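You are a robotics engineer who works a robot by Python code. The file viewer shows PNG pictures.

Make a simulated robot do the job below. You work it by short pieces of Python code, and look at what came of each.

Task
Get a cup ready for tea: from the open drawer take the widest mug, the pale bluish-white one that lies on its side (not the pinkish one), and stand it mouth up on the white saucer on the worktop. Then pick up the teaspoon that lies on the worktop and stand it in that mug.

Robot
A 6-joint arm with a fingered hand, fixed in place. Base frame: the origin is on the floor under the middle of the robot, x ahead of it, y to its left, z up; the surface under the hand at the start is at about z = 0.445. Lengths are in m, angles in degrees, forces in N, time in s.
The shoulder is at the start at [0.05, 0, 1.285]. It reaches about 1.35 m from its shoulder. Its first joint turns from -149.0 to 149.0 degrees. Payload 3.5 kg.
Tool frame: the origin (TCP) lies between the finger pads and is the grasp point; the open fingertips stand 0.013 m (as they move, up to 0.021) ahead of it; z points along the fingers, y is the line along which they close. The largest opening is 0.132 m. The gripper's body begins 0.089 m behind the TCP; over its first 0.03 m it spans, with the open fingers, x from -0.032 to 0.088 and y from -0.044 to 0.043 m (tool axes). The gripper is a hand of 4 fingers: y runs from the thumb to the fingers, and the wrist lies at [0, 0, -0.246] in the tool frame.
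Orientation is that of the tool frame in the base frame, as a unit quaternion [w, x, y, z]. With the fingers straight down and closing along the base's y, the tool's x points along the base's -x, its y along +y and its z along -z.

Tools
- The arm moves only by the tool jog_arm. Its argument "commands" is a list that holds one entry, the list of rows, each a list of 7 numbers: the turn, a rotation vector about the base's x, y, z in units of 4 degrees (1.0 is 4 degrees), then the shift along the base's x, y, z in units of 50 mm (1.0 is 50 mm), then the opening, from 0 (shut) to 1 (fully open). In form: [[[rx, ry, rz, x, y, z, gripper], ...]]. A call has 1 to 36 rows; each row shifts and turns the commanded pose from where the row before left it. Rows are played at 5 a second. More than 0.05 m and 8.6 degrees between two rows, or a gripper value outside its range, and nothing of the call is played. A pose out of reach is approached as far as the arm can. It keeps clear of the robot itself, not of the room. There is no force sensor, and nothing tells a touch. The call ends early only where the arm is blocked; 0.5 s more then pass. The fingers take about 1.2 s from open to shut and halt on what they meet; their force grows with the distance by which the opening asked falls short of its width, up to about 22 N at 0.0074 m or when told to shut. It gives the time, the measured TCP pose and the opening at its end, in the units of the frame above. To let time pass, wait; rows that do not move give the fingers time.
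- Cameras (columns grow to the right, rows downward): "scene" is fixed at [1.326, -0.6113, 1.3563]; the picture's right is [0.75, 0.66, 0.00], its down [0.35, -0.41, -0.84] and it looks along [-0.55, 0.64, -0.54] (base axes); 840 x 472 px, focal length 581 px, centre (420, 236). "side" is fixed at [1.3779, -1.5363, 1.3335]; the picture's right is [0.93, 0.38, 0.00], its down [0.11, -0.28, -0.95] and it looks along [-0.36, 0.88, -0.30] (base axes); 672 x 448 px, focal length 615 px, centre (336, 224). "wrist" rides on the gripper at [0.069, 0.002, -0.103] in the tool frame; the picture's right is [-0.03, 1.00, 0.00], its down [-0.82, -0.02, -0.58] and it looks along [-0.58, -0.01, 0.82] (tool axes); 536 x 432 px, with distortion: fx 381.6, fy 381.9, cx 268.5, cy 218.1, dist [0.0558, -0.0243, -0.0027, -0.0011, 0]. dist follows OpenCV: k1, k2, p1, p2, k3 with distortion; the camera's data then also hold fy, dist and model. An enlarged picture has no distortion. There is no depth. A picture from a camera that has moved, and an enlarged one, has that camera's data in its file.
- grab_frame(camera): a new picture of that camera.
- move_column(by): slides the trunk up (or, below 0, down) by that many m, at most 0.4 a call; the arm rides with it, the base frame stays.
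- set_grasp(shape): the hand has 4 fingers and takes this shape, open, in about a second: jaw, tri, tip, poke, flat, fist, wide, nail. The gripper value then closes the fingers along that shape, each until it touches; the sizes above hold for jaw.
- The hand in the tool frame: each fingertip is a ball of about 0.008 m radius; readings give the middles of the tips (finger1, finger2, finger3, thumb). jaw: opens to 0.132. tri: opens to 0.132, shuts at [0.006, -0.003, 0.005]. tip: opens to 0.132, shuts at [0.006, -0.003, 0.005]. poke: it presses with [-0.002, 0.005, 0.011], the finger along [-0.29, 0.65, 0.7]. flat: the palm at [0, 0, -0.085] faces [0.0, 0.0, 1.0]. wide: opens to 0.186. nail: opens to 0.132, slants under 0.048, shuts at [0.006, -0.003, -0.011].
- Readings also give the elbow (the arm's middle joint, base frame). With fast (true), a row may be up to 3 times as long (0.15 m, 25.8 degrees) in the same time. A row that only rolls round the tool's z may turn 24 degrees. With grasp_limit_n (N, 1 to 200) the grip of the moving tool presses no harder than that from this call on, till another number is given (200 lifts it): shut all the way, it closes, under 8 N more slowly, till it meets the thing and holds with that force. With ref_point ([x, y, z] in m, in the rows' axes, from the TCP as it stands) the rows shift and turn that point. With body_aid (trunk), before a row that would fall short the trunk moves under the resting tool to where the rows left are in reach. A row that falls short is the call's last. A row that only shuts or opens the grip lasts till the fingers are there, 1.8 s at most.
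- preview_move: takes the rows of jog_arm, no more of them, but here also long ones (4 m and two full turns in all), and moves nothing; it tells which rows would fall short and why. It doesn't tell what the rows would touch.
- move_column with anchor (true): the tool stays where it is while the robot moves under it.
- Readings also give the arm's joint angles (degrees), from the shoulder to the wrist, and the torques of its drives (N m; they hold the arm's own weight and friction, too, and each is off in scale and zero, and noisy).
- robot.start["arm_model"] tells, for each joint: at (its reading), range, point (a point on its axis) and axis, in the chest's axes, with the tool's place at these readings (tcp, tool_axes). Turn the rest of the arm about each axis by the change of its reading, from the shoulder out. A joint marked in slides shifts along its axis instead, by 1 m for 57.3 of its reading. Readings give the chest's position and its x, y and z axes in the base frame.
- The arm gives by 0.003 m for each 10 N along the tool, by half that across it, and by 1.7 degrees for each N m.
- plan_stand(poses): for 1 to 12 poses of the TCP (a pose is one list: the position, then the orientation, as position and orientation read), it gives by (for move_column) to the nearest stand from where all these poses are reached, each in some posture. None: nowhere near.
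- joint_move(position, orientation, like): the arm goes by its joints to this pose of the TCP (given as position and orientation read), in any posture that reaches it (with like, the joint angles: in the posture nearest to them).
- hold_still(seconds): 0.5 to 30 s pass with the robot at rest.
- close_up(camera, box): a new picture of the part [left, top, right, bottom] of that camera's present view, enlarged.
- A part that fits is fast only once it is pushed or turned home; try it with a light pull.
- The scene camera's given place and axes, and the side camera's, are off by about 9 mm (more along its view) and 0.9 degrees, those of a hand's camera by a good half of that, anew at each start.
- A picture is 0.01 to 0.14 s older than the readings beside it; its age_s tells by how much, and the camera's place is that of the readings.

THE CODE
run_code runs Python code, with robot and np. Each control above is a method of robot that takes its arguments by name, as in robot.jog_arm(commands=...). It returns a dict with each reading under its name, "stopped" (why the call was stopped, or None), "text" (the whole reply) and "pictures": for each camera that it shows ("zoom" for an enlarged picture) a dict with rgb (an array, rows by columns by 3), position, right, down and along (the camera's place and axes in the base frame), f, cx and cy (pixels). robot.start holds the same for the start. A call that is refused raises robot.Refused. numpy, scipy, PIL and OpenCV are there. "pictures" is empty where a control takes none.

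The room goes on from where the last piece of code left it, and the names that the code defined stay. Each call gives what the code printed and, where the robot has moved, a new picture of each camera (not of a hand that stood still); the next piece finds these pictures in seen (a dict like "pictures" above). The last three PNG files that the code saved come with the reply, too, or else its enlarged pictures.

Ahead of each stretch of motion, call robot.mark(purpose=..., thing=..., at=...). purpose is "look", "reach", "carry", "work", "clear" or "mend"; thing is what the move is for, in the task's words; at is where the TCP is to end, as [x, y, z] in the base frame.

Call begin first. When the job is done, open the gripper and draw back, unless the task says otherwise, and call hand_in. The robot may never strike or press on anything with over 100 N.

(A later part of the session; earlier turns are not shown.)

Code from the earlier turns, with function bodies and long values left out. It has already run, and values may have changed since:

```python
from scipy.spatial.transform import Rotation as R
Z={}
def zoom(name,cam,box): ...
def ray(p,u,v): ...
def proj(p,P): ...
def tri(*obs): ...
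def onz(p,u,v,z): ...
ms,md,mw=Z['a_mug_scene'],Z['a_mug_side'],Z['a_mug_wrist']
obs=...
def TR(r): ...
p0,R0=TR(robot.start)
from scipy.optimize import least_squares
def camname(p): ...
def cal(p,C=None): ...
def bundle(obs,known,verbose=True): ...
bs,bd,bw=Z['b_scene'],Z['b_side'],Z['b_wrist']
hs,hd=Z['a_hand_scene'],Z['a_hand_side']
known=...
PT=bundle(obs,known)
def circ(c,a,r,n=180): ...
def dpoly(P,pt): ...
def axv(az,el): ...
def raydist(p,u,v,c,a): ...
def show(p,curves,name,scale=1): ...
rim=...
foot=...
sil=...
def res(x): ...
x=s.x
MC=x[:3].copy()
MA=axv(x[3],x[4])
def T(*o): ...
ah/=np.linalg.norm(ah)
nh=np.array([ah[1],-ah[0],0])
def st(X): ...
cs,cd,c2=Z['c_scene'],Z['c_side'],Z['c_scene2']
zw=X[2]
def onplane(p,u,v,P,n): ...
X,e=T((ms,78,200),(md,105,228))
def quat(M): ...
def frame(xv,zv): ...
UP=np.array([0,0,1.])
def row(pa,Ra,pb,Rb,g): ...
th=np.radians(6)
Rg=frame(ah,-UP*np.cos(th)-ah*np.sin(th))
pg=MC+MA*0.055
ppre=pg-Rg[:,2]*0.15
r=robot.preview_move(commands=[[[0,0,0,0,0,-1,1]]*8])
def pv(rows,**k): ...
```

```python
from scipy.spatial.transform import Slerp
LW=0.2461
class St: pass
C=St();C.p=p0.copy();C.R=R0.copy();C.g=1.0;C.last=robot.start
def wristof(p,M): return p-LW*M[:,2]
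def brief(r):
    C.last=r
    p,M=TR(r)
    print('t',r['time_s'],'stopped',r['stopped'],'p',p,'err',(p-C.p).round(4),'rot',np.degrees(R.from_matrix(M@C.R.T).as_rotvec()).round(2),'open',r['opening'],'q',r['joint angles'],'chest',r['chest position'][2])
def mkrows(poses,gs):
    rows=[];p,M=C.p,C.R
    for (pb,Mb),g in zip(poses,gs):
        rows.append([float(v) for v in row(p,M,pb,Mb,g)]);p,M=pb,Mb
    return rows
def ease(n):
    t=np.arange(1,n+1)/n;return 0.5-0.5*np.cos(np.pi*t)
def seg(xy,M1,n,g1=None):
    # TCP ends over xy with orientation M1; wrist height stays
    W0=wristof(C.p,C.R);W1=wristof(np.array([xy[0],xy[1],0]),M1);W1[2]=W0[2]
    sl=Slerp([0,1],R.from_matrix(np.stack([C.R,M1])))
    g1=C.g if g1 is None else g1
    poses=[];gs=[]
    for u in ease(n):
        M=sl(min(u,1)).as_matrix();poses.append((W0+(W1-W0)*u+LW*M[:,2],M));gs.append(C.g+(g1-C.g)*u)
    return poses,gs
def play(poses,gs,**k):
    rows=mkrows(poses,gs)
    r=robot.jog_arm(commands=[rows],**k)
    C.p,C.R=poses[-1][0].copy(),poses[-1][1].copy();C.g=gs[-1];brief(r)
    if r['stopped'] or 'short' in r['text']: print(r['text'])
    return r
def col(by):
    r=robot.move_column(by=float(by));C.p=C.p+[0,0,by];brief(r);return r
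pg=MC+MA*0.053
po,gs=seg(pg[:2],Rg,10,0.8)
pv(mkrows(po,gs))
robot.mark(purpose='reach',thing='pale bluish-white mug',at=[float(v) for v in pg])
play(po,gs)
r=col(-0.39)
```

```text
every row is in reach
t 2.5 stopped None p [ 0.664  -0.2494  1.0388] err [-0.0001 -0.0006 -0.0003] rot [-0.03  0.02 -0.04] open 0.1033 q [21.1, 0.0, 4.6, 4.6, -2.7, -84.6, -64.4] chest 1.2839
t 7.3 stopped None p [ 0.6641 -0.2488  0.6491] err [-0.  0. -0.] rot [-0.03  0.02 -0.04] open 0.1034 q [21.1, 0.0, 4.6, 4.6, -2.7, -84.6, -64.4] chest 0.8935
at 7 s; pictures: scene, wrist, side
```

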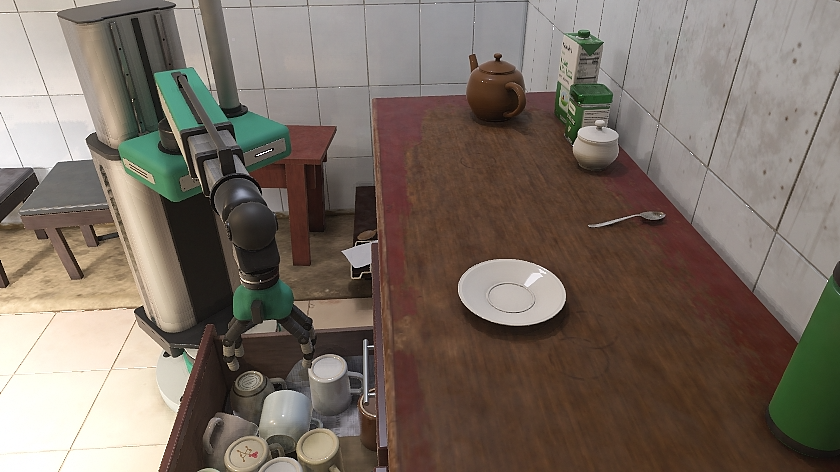

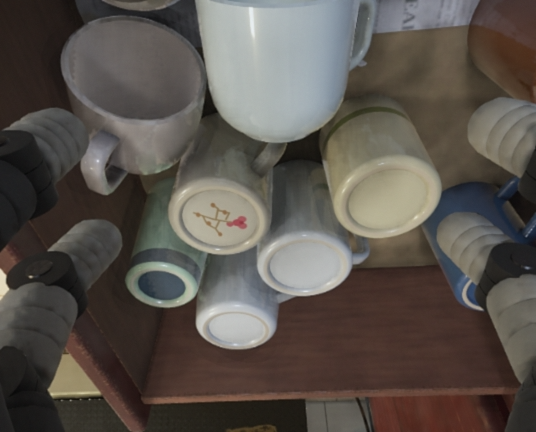

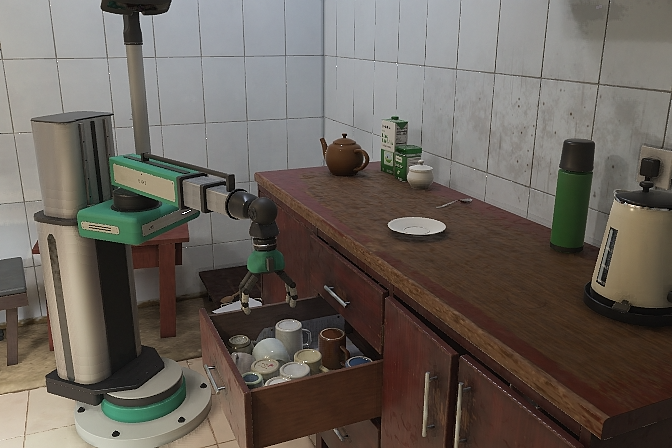

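```python
r1=C.last;W1=seen['wrist']
zoom('d_w1','wrist',[40,0,290,200])
zoom('d_w2','wrist',[160,0,460,300])
zoom('d_scene','scene',[200,290,360,380])
p1,R1=TR(r1);tips1=p1+np.array(r1['fingertips'])@R1.T
print(r1['fingertips']);print([st(t) for t in tips1]);print(proj(cal(Z['d_scene']),tips1))
for k in('flower','flowerbase','yellow','white'): print(k,proj(cal(Z['d_w2']),PT[k]))
```

```text
[[0.0176, 0.0609, 0.0057], [-0.0174, 0.0607, 0.0045], [-0.018, -0.0609, 0.0043], [0.0177, -0.0609, 0.0045]]
[array([0.0698, 0.0609, 0.6415]), array([0.0351, 0.0607, 0.6464]), array([ 0.0346, -0.0609,  0.6468]), array([ 0.0701, -0.0609,  0.6428])]
[[581.9517 325.4993]
 [567.0982 391.7327]
 [182.607  406.9457]
 [209.1241 336.1881]]
flower [[160.8309 319.6277]]
flowerbase [[129.898  317.7998]]
yellow [[373.5669 283.3282]]
white [[255.3606 382.0047]]
at 7 s; pictures: d_w1.png, d_w2.png, d_scene.png
```

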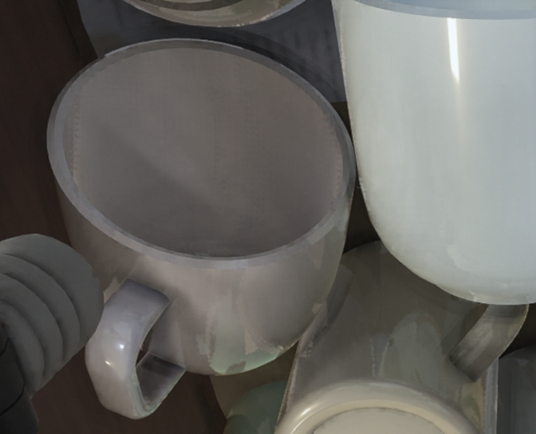

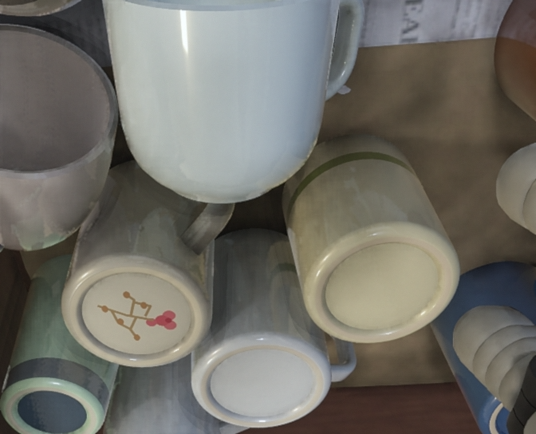

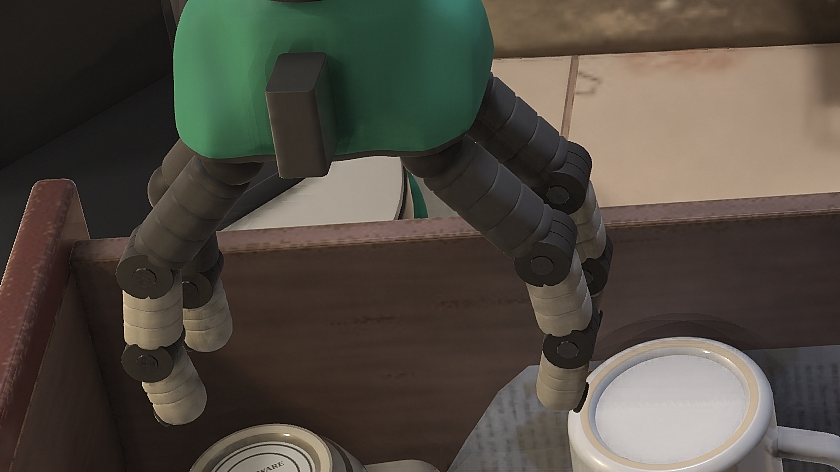

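```python
w1,w2,ds=Z['d_w1'],Z['d_w2'],Z['d_scene']
obs['flower'].append((w2,164,320));obs['flowerbase'].append((w2,133,316));obs['yellow'].append((w2,381,286));obs['white'].append((w2,261,382))
known+=[(tips1[1],(ds,562,387)),(tips1[2],(ds,181,401)),(tips1[3],(ds,207,329))]
PT=bundle(obs,known)
rim2=rim+[(w2,pt) for pt in [(140,4),(190,9),(230,10),(270,7)]]
foot2=[f for f in foot if f[0] is not mw]+[(mw,(262,68))]
sil2=sil[:6]+[(w2,(110,40)),(w2,(116,90)),(w2,(331,30)),(w2,(327,85))]
def res(x):
    c=x[:3];a=axv(x[3],x[4]);H,Rm,rf=x[5:8];o=[]
    for p,pt in rim2: q=cal(p);o.append(dpoly(proj(q,circ(c+a*H,a,Rm)),np.array(pt))/q['f']*np.linalg.norm(c-q['position']))
    for p,pt in foot2: q=cal(p);o.append(dpoly(proj(q,circ(c,a,rf)),np.array(pt))/q['f']*np.linalg.norm(c-q['position']))
    for p,pt in sil2: o.append(raydist(cal(p),*pt,c,a)-Rm)
    return np.array(o)*1000
s=least_squares(res,x,x_scale=[.01]*3+[.1,.1]+[.01]*3,loss='soft_l1')
x=s.x;print(x[:3],st(x[:3]),np.degrees(x[3:5]),x[5:]);print(res(x).round(1))
prim=[(w1,pt) for pt in [(48,145),(62,93),(110,55),(180,38),(250,48),(310,85),(348,135),(355,180),(335,225),(290,257),(230,269),(160,257),(100,225),(62,187)]]+[(ms,pt) for pt in [(110,203),(150,212),(200,230),(240,249),(271,270)]]+[(md,pt) for pt in [(135,224),(170,226),(200,233)]]
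def res2(y):
    o=[]
    for p,pt in prim: q=cal(p);o.append(dpoly(proj(q,circ(y[:3],axv(y[3],y[4]),y[5])),np.array(pt))/q['f']*np.linalg.norm(y[:3]-q['position']))
    return np.array(o)*1000
c0=MC+ah*0.035-nh*0.09;c0[2]=0.51
s2=least_squares(res2,[*c0,np.radians(120),np.radians(25),0.042],x_scale=[.01]*3+[.1,.1,.01],loss='soft_l1');y=s2.x
print('pink',st(y[:3]),np.degrees(y[3:5]),y[5],res2(y).round(1))
PR=circ(y[:3],axv(y[3],y[4]),y[5],25);print(np.array([st(p) for p in PR]))
c=x[:3];a=axv(x[3],x[4])
cur=[circ(c,a,x[7]),circ(c+a*x[5],a,x[6]),circ(c+a*.025,a,x[6]),circ(y[:3],axv(y[3],y[4]),y[5])]
show(ms,cur,'f1');show(W1,cur,'f2',2)
```

```text
scene [-0.0033  0.0006 -0.006 ] [-0.5659 -0.3769  0.2773]
side [-0.0001 -0.0008 -0.0037] [-0.1138  0.0932 -0.2295]
wrist [-0.0017  0.002   0.0092] [-0.3515 -0.1186  0.1282]
flower [ 0.721  -0.3467  0.5363] [[-0.2, -0.3], [0.3, 0.2], [-0.4, -0.3], [0.6, -0.1]]
flowerbase [ 0.7082 -0.3545  0.5372] [[-0.1, 0.6], [-0.6, -0.3], [0.5, -0.4], [0.6, 0.5]]
yellow [ 0.7834 -0.265   0.5335] [[0.3, -1.0], [0.2, 0.4], [-0.2, 0.9], [-0.9, -0.4]]
white [ 0.7848 -0.3453  0.5399] [[-0.7, 0.1], [0.7, 0.8], [-0.5, 0.0]]
stone [ 0.575  -0.2568  0.5314] [[-0.2, -0.3], [0.3, 0.3]]
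well [ 0.9997 -0.0554  0.8371] [[-0.1, -0.5], [-0.1, 0.9], [0.1, 0.5]]
sp_end [0.9902 0.1934 0.8331] [[-0.0, -0.0], [0.0, 0.0]]
sp_neck [1.0467 0.2696 0.8416] [[0.1, 0.1], [-0.1, -0.1]]
sp_tip [1.0773 0.3043 0.8383] [[0.2, 0.1], [-0.2, -0.1]]
h_far [ 0.7768 -0.1361  0.6732] [[0.1, 0.7], [0.0, -0.7], [0.1, -0.3]]
h_near [ 0.8744 -0.2301  0.6736] [[0.1, -0.2], [0.1, 0.1], [-0.3, -0.1]]
tall [ 0.6667 -0.1409  0.541 ] [[-0.1, -0.1], [0.1, 0.1]]
blue [ 0.9205 -0.2557  0.5435] [[0.8, -0.3], [-0.5, -0.8]]
known [ 0.6684 -0.1329  1.0324] [[0.9, 0.8]]
known [ 0.7038 -0.1327  1.0332] [[-0.5, -0.2]]
known [ 0.7031 -0.281   1.0333] [[-1.5, 0.0]]
known [ 0.6689 -0.2809  1.0335] [[0.7, -0.4]]
known [ 0.6684 -0.1329  1.0324] [[0.7, 0.3]]
known [ 0.7038 -0.1327  1.0332] [[0.0, -0.2]]
known [ 0.7031 -0.281   1.0333] [[-1.7, -0.3]]
known [ 0.6689 -0.2809  1.0335] [[0.6, -0.4]]
known [ 0.7204 -0.2199  0.6464] [[0.5, 0.1]]
known [ 0.6326 -0.304   0.6468] [[-0.3, 0.0]]
known [ 0.6081 -0.2783  0.6428] [[-0.1, 0.5]]
[ 0.7043 -0.2888  0.4904] [-0.0037  0.0016  0.4904] [132.8962   1.5008] [0.0836 0.045  0.0273]
[ 0.9  0.2  0.1  0.3  0.9  1.2  0.4  0.   0.4  0.2  0.5  0.5  0.2  0.1
  0.3  0.5  0.   0.3  0.   0.4  0.   0.1  0.2  0.4  0.1  0.1  0.5  0.1
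  0.2  0.4  0.7  0.3  0.  -0.1  0.1 -0.4 -1.4 -1.2  0.1  1.2]
pink [ 0.0403 -0.0808  0.5029] [113.3941  23.1703] 0.04086133189958219 [0.3 0.3 0.7 0.3 1.  0.  0.1 0.1 0.1 0.2 0.3 0.2 0.4 0.4 0.3 0.3 0.3 0.
 0.5 0.7 0.2 0.3]
[[ 0.0265 -0.0423  0.5022]
 [ 0.0309 -0.0424  0.4925]
 [ 0.036  -0.0451  0.4835]
 [ 0.0414 -0.0502  0.4758]
 [ 0.0467 -0.0574  0.47  ]
 [ 0.0515 -0.0662  0.4664]
 [ 0.0556 -0.076   0.4653]
 [ 0.0587 -0.0861  0.4668]
 [ 0.0605 -0.0958  0.4707]
 [ 0.0609 -0.1046  0.4768]
 [ 0.0599 -0.1117  0.4847]
 [ 0.0576 -0.1167  0.4938]
 [ 0.0541 -0.1192  0.5036]
 [ 0.0496 -0.1192  0.5133]
 [ 0.0445 -0.1165  0.5223]
 [ 0.0392 -0.1114  0.5299]
 [ 0.0339 -0.1042  0.5358]
 [ 0.029  -0.0954  0.5393]
 [ 0.0249 -0.0856  0.5404]
 [ 0.0219 -0.0755  0.539 ]
 [ 0.0201 -0.0657  0.5351]
 [ 0.0197 -0.057   0.5289]
 [ 0.0207 -0.0499  0.5211]
 [ 0.023  -0.0449  0.5119]
 [ 0.0265 -0.0423  0.5022]]
at 7 s; pictures: f1.png, f2.png
```

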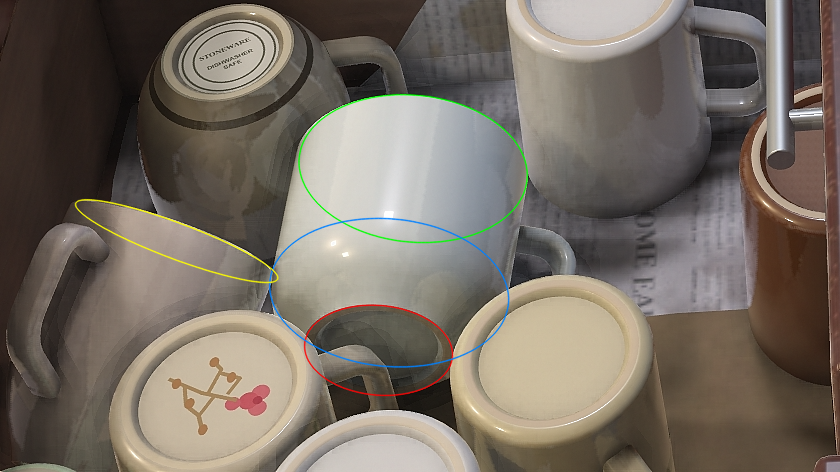

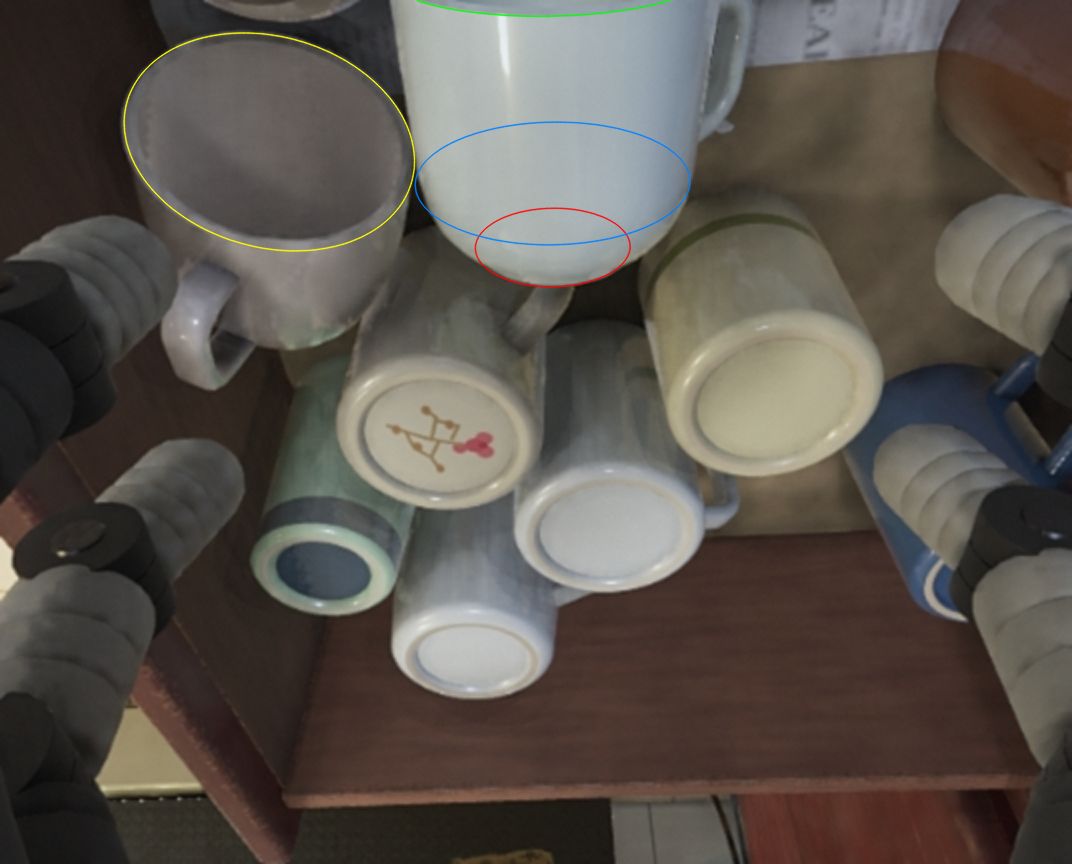

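```python
MC2=x[:3].copy();MA2=axv(x[3],x[4]);MH,MR,MF=x[5:8]
sc=PT['stone'];print('stone',st(sc))
def prof(p,pts,c):
    for u,v in pts:
        o,d=ray(cal(p),u,v);t=-((o-c)[:2]@d[:2])/(d[:2]@d[:2]);X=o+d*t
        print((u,v),'r %.4f z %.4f'%(np.linalg.norm((X-c)[:2]),X[2]))
prof(ms,[(160,55),(143,85),(137,115),(139,150),(148,190),(322,42),(340,75),(350,100)],sc)
prof(md,[(88,150),(75,168),(65,185),(215,155),(230,177),(236,192)],sc)
for pt in [(125,3),(160,17),(215,25),(265,20),(303,3)]:
    X=onz(cal(w1),*pt,0.446);print(st(X),np.linalg.norm((X-sc)[:2]))
cur=[circ(np.array([sc[0],sc[1],z]),UP,r) for r,z in[(0.026,.5314),(0.034,.518),(0.039,.50),(0.041,.48),(0.039,.446)]]
show(ms,cur,'f1');show(md,cur,'f2');show(w1,cur,'f3')
```

```text
stone [ 0.1085 -0.0701  0.5314]
(160, 55) r 0.0249 z 0.5425
(143, 85) r 0.0338 z 0.5300
(137, 115) r 0.0388 z 0.5155
(139, 150) r 0.0416 z 0.4965
(148, 190) r 0.0423 z 0.4731
(322, 42) r 0.0360 z 0.5245
(340, 75) r 0.0402 z 0.5038
(350, 100) r 0.0420 z 0.4883
(88, 150) r 0.0256 z 0.5337
(75, 168) r 0.0318 z 0.5253
(65, 185) r 0.0367 z 0.5172
(215, 155) r 0.0310 z 0.5263
(230, 177) r 0.0373 z 0.5147
(236, 192) r 0.0397 z 0.5069
[ 0.0651 -0.1157  0.446 ] 0.06294716820750153
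[ 0.0609 -0.1059  0.446 ] 0.05960395015653984
[ 0.058 -0.089  0.446] 0.053921810277208077
[ 0.059  -0.0728  0.446 ] 0.04961335371981737
[ 0.0634 -0.0599  0.446 ] 0.04624672763422411
at 7 s; pictures: f1.png, f2.png, f3.png
```

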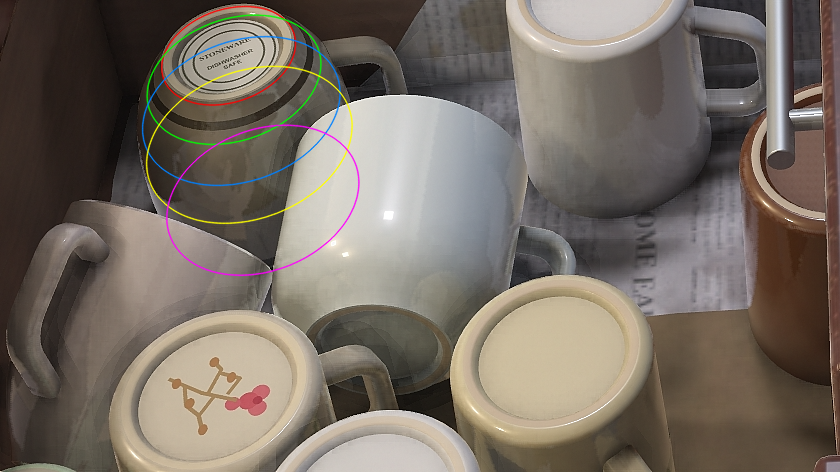

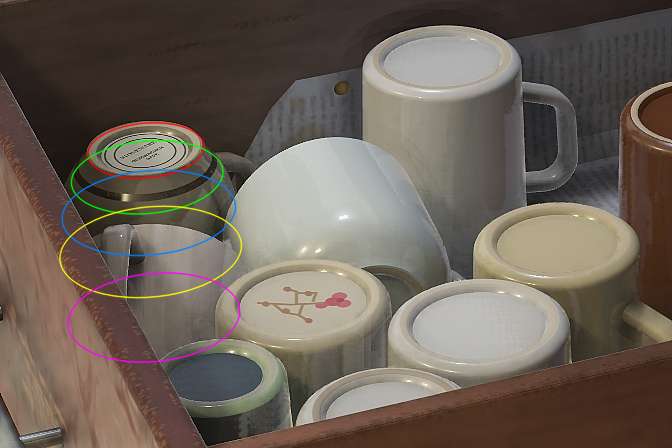

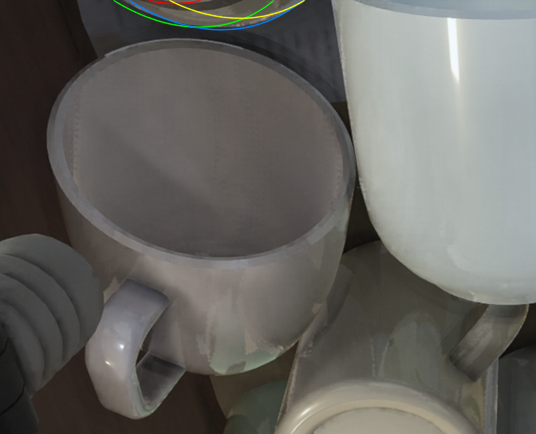

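```python
def intool(p,u,v,xt): return R1.T@(onplane(p,u,v,p1+R1[:,0]*xt,R1[:,0])-p1)
for nm,pt in [('f3 dist hub',(147,364)),('f3 mid hub',(144,276)),('f2 dist hub',(567,351)),('f2 mid hub',(542,266))]:
    print(nm,intool(ds,*pt,-0.029))
for nm,pt in [('f2 base',(440,160)),('f3 base',(228,160)),('f2 tip l',(537,385)),('f2 tip r',(587,385)),('f2 mid l',(533,305)),('f2 mid r',(588,300)),('f2 dj l',(541,345)),('f2 dj r',(597,345))]:
    print(nm,intool(ds,*pt,-0.018))
zoom('e_w','wrist',[320,0,410,80])
zoom('e_scene','scene',[270,385,345,445])
zoom('e_side','side',[225,240,320,320])
```

```text
f3 dist hub [-0.029  -0.0647 -0.0198]
f3 mid hub [-0.029  -0.0602 -0.0537]
f2 dist hub [-0.029   0.0657 -0.0193]
f2 mid hub [-0.029   0.0613 -0.0525]
f2 base [-0.018   0.032  -0.0855]
f3 base [-0.018 -0.032 -0.088]
f2 tip l [-0.018   0.0525  0.0027]
f2 tip r [-0.018   0.0684  0.0034]
f2 mid l [-0.018   0.0545 -0.0291]
f2 mid r [-0.018   0.0719 -0.0304]
f2 dj l [-0.018   0.0554 -0.0132]
f2 dj r [-0.018   0.073  -0.0125]
at 7 s; pictures: e_w.png, e_scene.png, e_side.png
```

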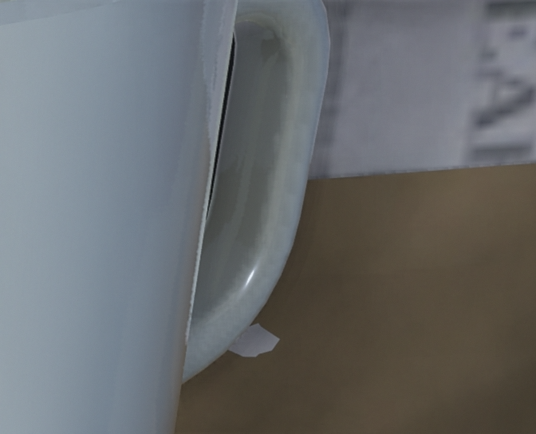

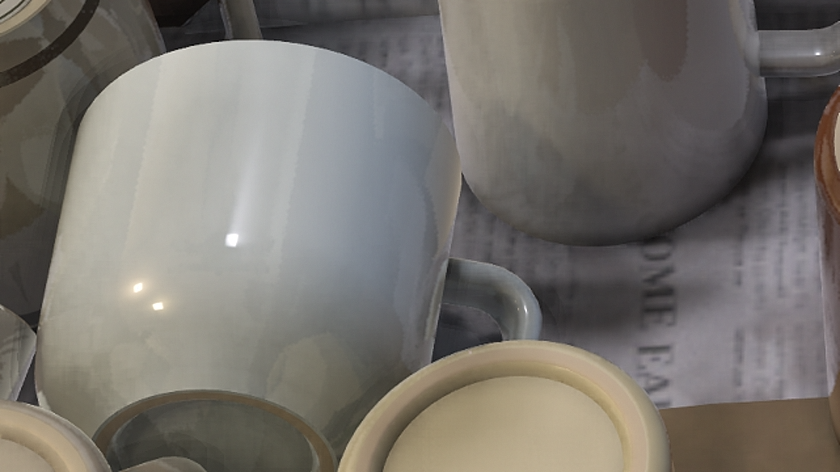

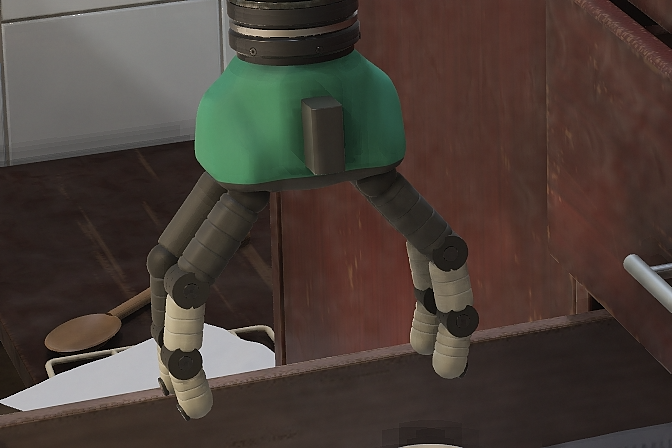

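```python
es,ew=Z['e_scene'],Z['e_w']
X,e=T((es,512,300),(ew,298,25));print('handle corner',st(X),e)
u2=np.cross(MA2,UP);u2/=np.linalg.norm(u2);v2=np.cross(u2,MA2)
d=X-MC2;print(d@MA2,np.hypot(d@u2,d@v2),np.degrees(np.arctan2(d@v2,d@u2)))
phi=np.arctan2(d@v2,d@u2);hd_=u2*np.cos(phi)+v2*np.sin(phi)
hp=[(0.070,0.045),(0.070,0.062),(0.063,0.070),(0.04,0.070),(0.028,0.062),(0.022,0.045)]
HP=np.array([MC2+MA2*s_+hd_*r_ for s_,r_ in hp])
show(es,[HP],'f1');show(ew,[HP],'f2');show(mw,[HP],'f3')
```

```text
handle corner [0.0606 0.0613 0.4654] [0.0021, 0.0021]
0.06425831272533371 0.06476048430932951 -24.382418794753224
at 7 s; pictures: f1.png, f2.png, f3.png
```

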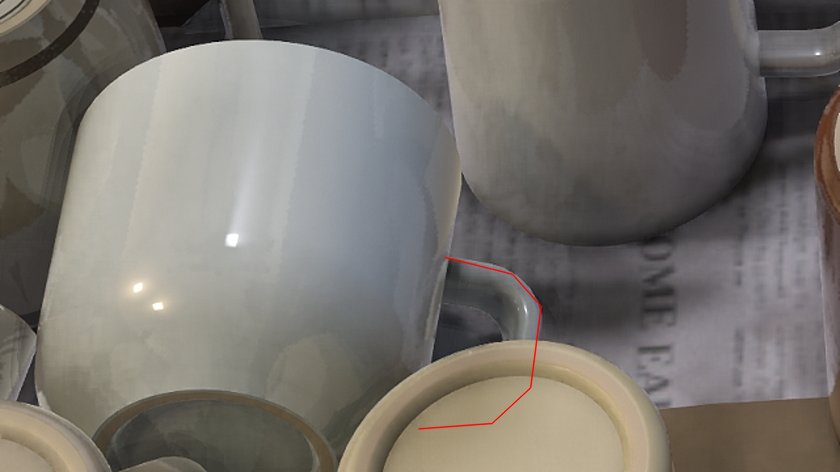

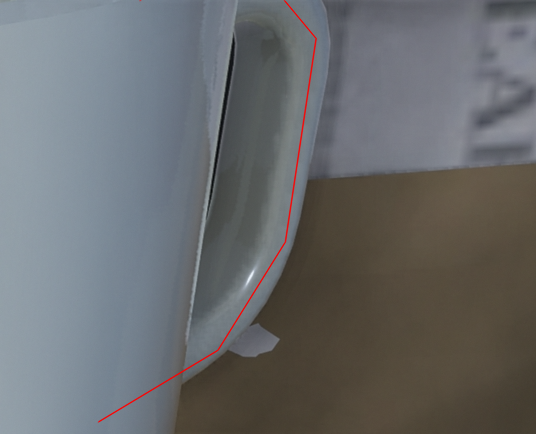

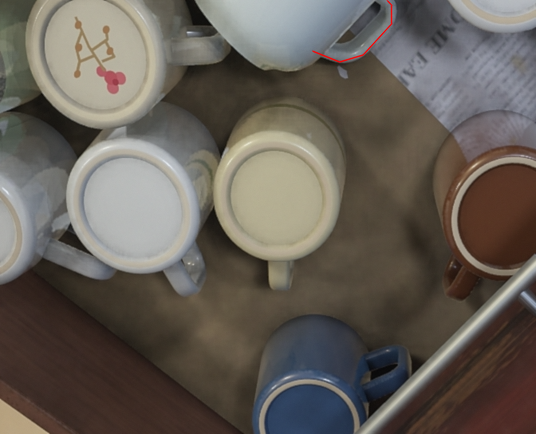

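```python
from scipy.spatial import cKDTree
pa=axv(y[3],y[4]);pc=y[:3].copy()
pink=np.vstack([circ(pc-pa*d,pa,r,240) for d in np.arange(0,0.06,0.002) for r in (0.0415-0.08*d,0.037-0.08*d)])
sc2=sc+ah*0.001
zs=np.arange(0.446,0.5315,0.0015);rs=np.interp(zs,[.446,.475,.49,.505,.515,.526,.5315],[.040,.042,.0418,.0398,.0372,.0312,.026])
stone=np.vstack([circ(np.array([sc2[0],sc2[1],z]),UP,r,240) for z,r in zip(zs,rs)])
def dens(P,n=20): return np.vstack([np.linspace(P[i],P[i+1],n) for i in range(len(P)-1)])
hand_=dens(HP)
def upm(c,r): return np.vstack([circ(np.array([c[0],c[1],z]),UP,r,120) for z in np.arange(0.446,c[2],0.003)])
oth=np.vstack([upm(PT['tall'],.038),upm(PT['yellow'],.038),upm(PT['flowerbase'],.039)])
trees={k:cKDTree(v) for k,v in dict(pink=pink,stone=stone,handle=hand_,oth=oth).items()}
def fing(op):
    h=op/2+0.008;out=[]
    for sx in(.0177,-.0177):
        for sy in(1,-1):
            P=dens(np.array([[sx,sy*h,.005],[sx,sy*(h+.004),-.0195],[sx,sy*(h+.001),-.053],[sx,sy*.032,-.087]]),12)
            out.append(P)
    return np.vstack(out),np.tile(np.r_[np.linspace(.008,.009,12),np.full(24,.0095)],4)
def pose(s0,rho,th,up,lat=0,yaw=0):
    rho,th=np.radians([rho,th])
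    vv=v2*np.cos(rho)+u2*np.sin(rho);uu=u2*np.cos(rho)-v2*np.sin(rho)
    M=frame(MA2,-vv*np.cos(th)-MA2*np.sin(th))
    M=R.from_rotvec(vv*np.radians(yaw)).as_matrix()@M
    return MC2+MA2*s0+vv*up+uu*lat-M[:,2]*0.005,M
def clear(p,M,op,sweep=True):
    F,rad=fing(op);P=p+F@M.T;o={}
    dzs=np.arange(0,0.07,0.003) if sweep else [0]
    for k,t in trees.items(): o[k]=min((t.query(P+UP*dz)[0]-rad).min() for dz in dzs)
    def cyl(P): d=P-MC2;return np.linalg.norm(d-np.outer(d@MA2,MA2),axis=1)-MR
    o['blue']=min((cyl(P+UP*dz)-rad).min() for dz in dzs)
    return {k:round(float(v)*1000,1) for k,v in o.items()}
for rho,up in[(0,0),(10,.002),(14,.004),(17,.005),(20,.007),(24,.01)]:
  for th in(6,-6):
    for s0 in(.052,.055,.058):
        p,M=pose(s0,rho,th,up);print(rho,up,th,s0,clear(p,M,0.098),clear(p,M,0.09,False))
```

```text
0 0 6 0.052 {'pink': -0.0, 'stone': -4.6, 'handle': 13.9, 'oth': 14.6, 'blue': 4.0} {'pink': -3.6, 'stone': -3.3, 'handle': 12.2, 'oth': 15.7, 'blue': 0.0}
0 0 6 0.055 {'pink': 0.8, 'stone': -7.3, 'handle': 14.0, 'oth': 11.7, 'blue': 4.0} {'pink': -2.8, 'stone': -5.9, 'handle': 12.4, 'oth': 12.8, 'blue': 0.0}
0 0 6 0.058 {'pink': 1.6, 'stone': -8.9, 'handle': 14.6, 'oth': 8.8, 'blue': 4.0} {'pink': -1.5, 'stone': -8.4, 'handle': 13.0, 'oth': 10.0, 'blue': 0.0}
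0 0 -6 0.052 {'pink': -4.6, 'stone': -3.5, 'handle': 15.7, 'oth': 19.2, 'blue': 4.0} {'pink': -4.9, 'stone': -2.0, 'handle': 14.7, 'oth': 20.2, 'blue': 0.0}
0 0 -6 0.055 {'pink': -1.6, 'stone': -6.3, 'handle': 16.9, 'oth': 17.5, 'blue': 4.0} {'pink': -4.2, 'stone': -4.6, 'handle': 15.7, 'oth': 18.6, 'blue': 0.0}
0 0 -6 0.058 {'pink': -0.1, 'stone': -7.7, 'handle': 17.8, 'oth': 14.6, 'blue': 4.0} {'pink': -3.4, 'stone': -7.3, 'handle': 16.2, 'oth': 15.8, 'blue': 0.0}
10 0.002 6 0.052 {'pink': 0.2, 'stone': -1.9, 'handle': 6.3, 'oth': 12.3, 'blue': 3.2} {'pink': -2.9, 'stone': -0.5, 'handle': 5.3, 'oth': 12.9, 'blue': 0.0}
10 0.002 6 0.055 {'pink': 2.0, 'stone': -4.7, 'handle': 6.5, 'oth': 9.3, 'blue': 3.2} {'pink': -0.6, 'stone': -3.1, 'handle': 5.6, 'oth': 9.9, 'blue': 0.0}
10 0.002 6 0.058 {'pink': 4.2, 'stone': -7.3, 'handle': 7.4, 'oth': 6.4, 'blue': 3.2} {'pink': 2.0, 'stone': -5.7, 'handle': 6.4, 'oth': 7.0, 'blue': 0.0}
10 0.002 -6 0.052 {'pink': -2.6, 'stone': -1.1, 'handle': 8.5, 'oth': 16.9, 'blue': 3.2} {'pink': -3.1, 'stone': 0.4, 'handle': 8.4, 'oth': 17.5, 'blue': 0.0}
10 0.002 -6 0.055 {'pink': 0.1, 'stone': -3.7, 'handle': 10.0, 'oth': 17.3, 'blue': 3.2} {'pink': -1.2, 'stone': -2.3, 'handle': 9.1, 'oth': 18.0, 'blue': 0.0}
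10 0.002 -6 0.058 {'pink': 3.0, 'stone': -6.4, 'handle': 10.7, 'oth': 14.4, 'blue': 3.2} {'pink': 1.1, 'stone': -4.8, 'handle': 9.8, 'oth': 15.1, 'blue': 0.0}
14 0.004 6 0.052 {'pink': -0.9, 'stone': -0.3, 'handle': 4.4, 'oth': 11.9, 'blue': 2.8} {'pink': -2.5, 'stone': 1.0, 'handle': 3.7, 'oth': 12.3, 'blue': 0.1}
14 0.004 6 0.055 {'pink': 1.7, 'stone': -3.0, 'handle': 4.7, 'oth': 8.9, 'blue': 2.8} {'pink': 0.4, 'stone': -1.6, 'handle': 4.0, 'oth': 9.3, 'blue': 0.1}
14 0.004 6 0.058 {'pink': 4.4, 'stone': -5.6, 'handle': 5.6, 'oth': 5.9, 'blue': 2.8} {'pink': 3.2, 'stone': -4.1, 'handle': 4.9, 'oth': 6.4, 'blue': 0.1}
14 0.004 -6 0.052 {'pink': -1.9, 'stone': 1.0, 'handle': 6.8, 'oth': 16.3, 'blue': 2.8} {'pink': -3.0, 'stone': 2.4, 'handle': 7.0, 'oth': 16.7, 'blue': 0.1}
14 0.004 -6 0.055 {'pink': 1.1, 'stone': -1.6, 'handle': 8.2, 'oth': 17.1, 'blue': 2.8} {'pink': -0.4, 'stone': -0.2, 'handle': 7.5, 'oth': 17.7, 'blue': 0.1}
14 0.004 -6 0.058 {'pink': 4.0, 'stone': -4.2, 'handle': 9.0, 'oth': 14.2, 'blue': 2.8} {'pink': 2.4, 'stone': -2.6, 'handle': 8.3, 'oth': 14.7, 'blue': 0.1}
17 0.005 6 0.052 {'pink': -1.1, 'stone': 1.2, 'handle': 2.5, 'oth': 11.5, 'blue': 2.5} {'pink': -1.4, 'stone': 2.5, 'handle': 1.9, 'oth': 11.9, 'blue': 0.1}
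17 0.005 6 0.055 {'pink': 1.8, 'stone': -1.5, 'handle': 2.8, 'oth': 8.6, 'blue': 2.5} {'pink': 1.4, 'stone': -0.0, 'handle': 2.3, 'oth': 8.9, 'blue': 0.1}
17 0.005 6 0.058 {'pink': 4.7, 'stone': -4.0, 'handle': 3.9, 'oth': 5.6, 'blue': 2.5} {'pink': 4.2, 'stone': -2.5, 'handle': 3.4, 'oth': 5.9, 'blue': 0.1}
17 0.005 -6 0.052 {'pink': -1.5, 'stone': 2.6, 'handle': 5.2, 'oth': 16.0, 'blue': 2.5} {'pink': -2.5, 'stone': 4.0, 'handle': 5.6, 'oth': 16.3, 'blue': 0.1}
17 0.005 -6 0.055 {'pink': 1.4, 'stone': -0.0, 'handle': 6.4, 'oth': 17.0, 'blue': 2.5} {'pink': 0.3, 'stone': 1.5, 'handle': 5.9, 'oth': 17.4, 'blue': 0.1}
17 0.005 -6 0.058 {'pink': 4.3, 'stone': -2.5, 'handle': 7.2, 'oth': 14.0, 'blue': 2.5} {'pink': 3.2, 'stone': -1.0, 'handle': 6.7, 'oth': 14.5, 'blue': 0.1}
20 0.007 6 0.052 {'pink': 0.2, 'stone': 3.2, 'handle': 1.5, 'oth': 11.4, 'blue': 2.3} {'pink': 1.1, 'stone': 4.5, 'handle': 1.2, 'oth': 11.5, 'blue': 0.3}
20 0.007 6 0.055 {'pink': 2.9, 'stone': 0.6, 'handle': 1.8, 'oth': 8.4, 'blue': 2.3} {'pink': 3.5, 'stone': 2.0, 'handle': 1.6, 'oth': 8.5, 'blue': 0.3}
20 0.007 6 0.058 {'pink': 5.8, 'stone': -1.9, 'handle': 3.0, 'oth': 5.4, 'blue': 2.3} {'pink': 6.1, 'stone': -0.4, 'handle': 2.8, 'oth': 5.5, 'blue': 0.3}
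20 0.007 -6 0.052 {'pink': -0.9, 'stone': 4.8, 'handle': 4.3, 'oth': 15.8, 'blue': 2.3} {'pink': -0.9, 'stone': 6.1, 'handle': 4.9, 'oth': 15.9, 'blue': 0.3}
20 0.007 -6 0.055 {'pink': 2.0, 'stone': 2.5, 'handle': 5.4, 'oth': 16.8, 'blue': 2.3} {'pink': 1.8, 'stone': 3.7, 'handle': 5.1, 'oth': 17.2, 'blue': 0.3}
20 0.007 -6 0.058 {'pink': 4.9, 'stone': 0.2, 'handle': 6.3, 'oth': 13.8, 'blue': 2.3} {'pink': 4.6, 'stone': 1.4, 'handle': 6.0, 'oth': 14.3, 'blue': 0.3}
24 0.01 6 0.052 {'pink': 3.5, 'stone': 6.9, 'handle': 0.5, 'oth': 11.2, 'blue': 2.4} {'pink': 4.2, 'stone': 7.8, 'handle': 0.5, 'oth': 11.2, 'blue': 0.6}
24 0.01 6 0.055 {'pink': 6.1, 'stone': 4.7, 'handle': 0.9, 'oth': 8.2, 'blue': 2.4} {'pink': 6.6, 'stone': 5.6, 'handle': 0.9, 'oth': 8.3, 'blue': 0.6}
24 0.01 6 0.058 {'pink': 8.8, 'stone': 2.5, 'handle': 2.2, 'oth': 5.3, 'blue': 2.4} {'pink': 9.2, 'stone': 3.5, 'handle': 2.2, 'oth': 5.3, 'blue': 0.6}
24 0.01 -6 0.052 {'pink': 1.9, 'stone': 9.2, 'handle': 3.5, 'oth': 15.6, 'blue': 2.4} {'pink': 2.3, 'stone': 10.2, 'handle': 4.2, 'oth': 15.7, 'blue': 0.6}
24 0.01 -6 0.055 {'pink': 4.4, 'stone': 7.0, 'handle': 4.5, 'oth': 16.7, 'blue': 2.4} {'pink': 5.0, 'stone': 8.0, 'handle': 4.5, 'oth': 17.0, 'blue': 0.6}
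24 0.01 -6 0.058 {'pink': 7.0, 'stone': 4.9, 'handle': 5.5, 'oth': 13.7, 'blue': 2.4} {'pink': 7.6, 'stone': 5.9, 'handle': 5.4, 'oth': 14.0, 'blue': 0.6}
at 7 s; pictures: none, as the robot has not moved
```

```python
pg,Rg=pose(0.0545,20,5,0.0065,lat=0.001)
print(pg,st(pg),st(wristof(pg,Rg)),clear(pg,Rg,0.098),clear(pg,Rg,0.09,False))
po,gs=seg(pg[:2],Rg,7,0.745)
pv(mkrows(po,gs))
robot.mark(purpose='reach',thing='pale bluish-white mug',at=[float(v) for v in pg])
play(po,gs)
r=col(pg[2]+0.045-C.p[2])
print(r['fingertips'])
```

```text
[ 0.6706 -0.2454  0.5023] [0.0509 0.007  0.5023] [0.0653 0.0911 0.7332] {'pink': 2.2, 'stone': 1.3, 'handle': 1.6, 'oth': 9.9, 'blue': 3.2} {'pink': 2.8, 'stone': 2.7, 'handle': 1.3, 'oth': 10.0, 'blue': -0.8}
   every row is in reach
t 9.0 stopped None p [ 0.67   -0.2456  0.6641] err [-0.0006 -0.0002  0.0011] rot [ 0.08 -0.11  0.07] open 0.0961 q [14.8, 0.0, 6.1, 6.1, -18.9, -97.2, -60.1] chest 0.8938
t 10.7 stopped None p [ 0.67   -0.247   0.5473] err [-0.0006 -0.0016 -0.    ] rot [-0.1   0.1   0.12] open 0.0961 q [14.8, 0.0, 6.1, 6.1, -19.1, -97.5, -60.2] chest 0.7785
[[0.0181, 0.0574, 0.0039], [-0.0182, 0.0566, 0.0053], [-0.0176, -0.0578, 0.0048], [0.0182, -0.0564, 0.0041]]
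at 11 s; pictures: scene, wrist, side
```

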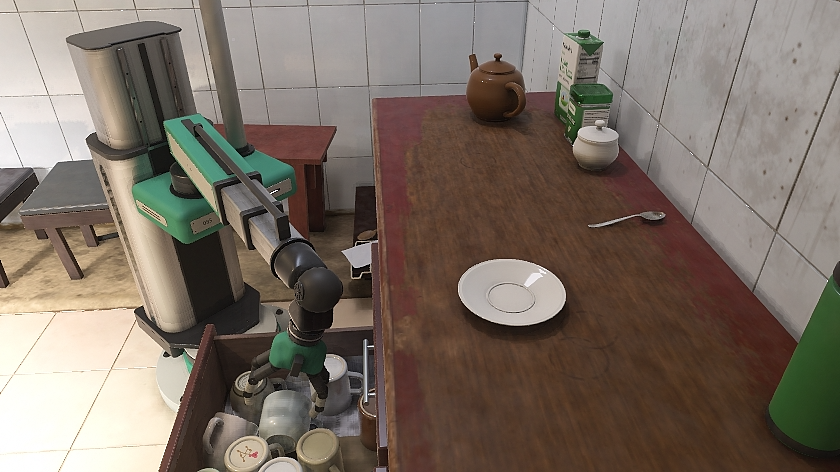

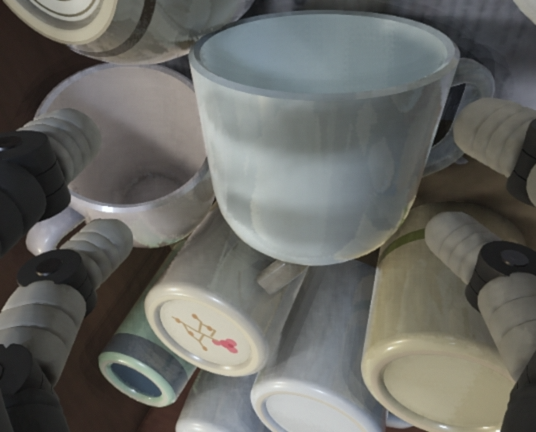

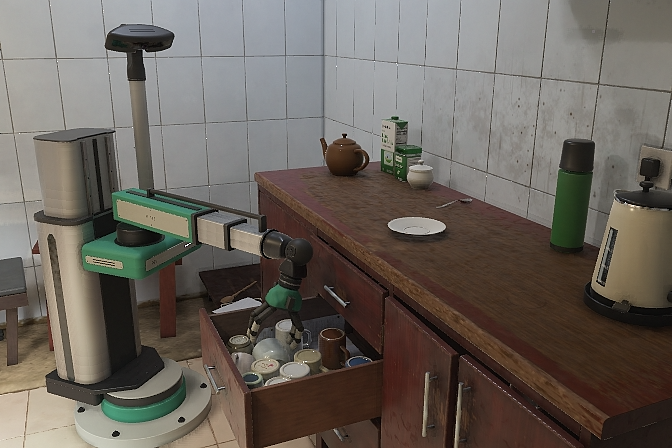

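```python
r2=C.last;W2=seen['wrist'];p2,R2=TR(r2);tips2=p2+np.array(r2['fingertips'])@R2.T
zoom('g_scene','scene',[215,345,355,460]);zoom('g_side','side',[220,300,332,375])
cur=[circ(MC2,MA2,MF),circ(MC2+MA2*MH,MA2,MR),circ(MC2+MA2*.025,MA2,MR),circ(pc,pa,y[5]),HP,circ(np.array([sc2[0],sc2[1],.5314]),UP,.026),circ(np.array([sc2[0],sc2[1],.515]),UP,.0372),circ(np.array([sc2[0],sc2[1],.49]),UP,.0418)]+[t[None] for t in tips2]+[PT['flower'][None]]
show(W2,cur,'f1',2);show(Z['g_scene'],cur,'f2');show(Z['g_side'],cur,'f3')
print(clear(p2-UP*0.045,R2,0.098))
```

```text
{'pink': 1.3, 'stone': 1.3, 'handle': 0.7, 'oth': 10.5, 'blue': 1.6}
at 11 s; pictures: f1.png, f2.png, f3.png
```

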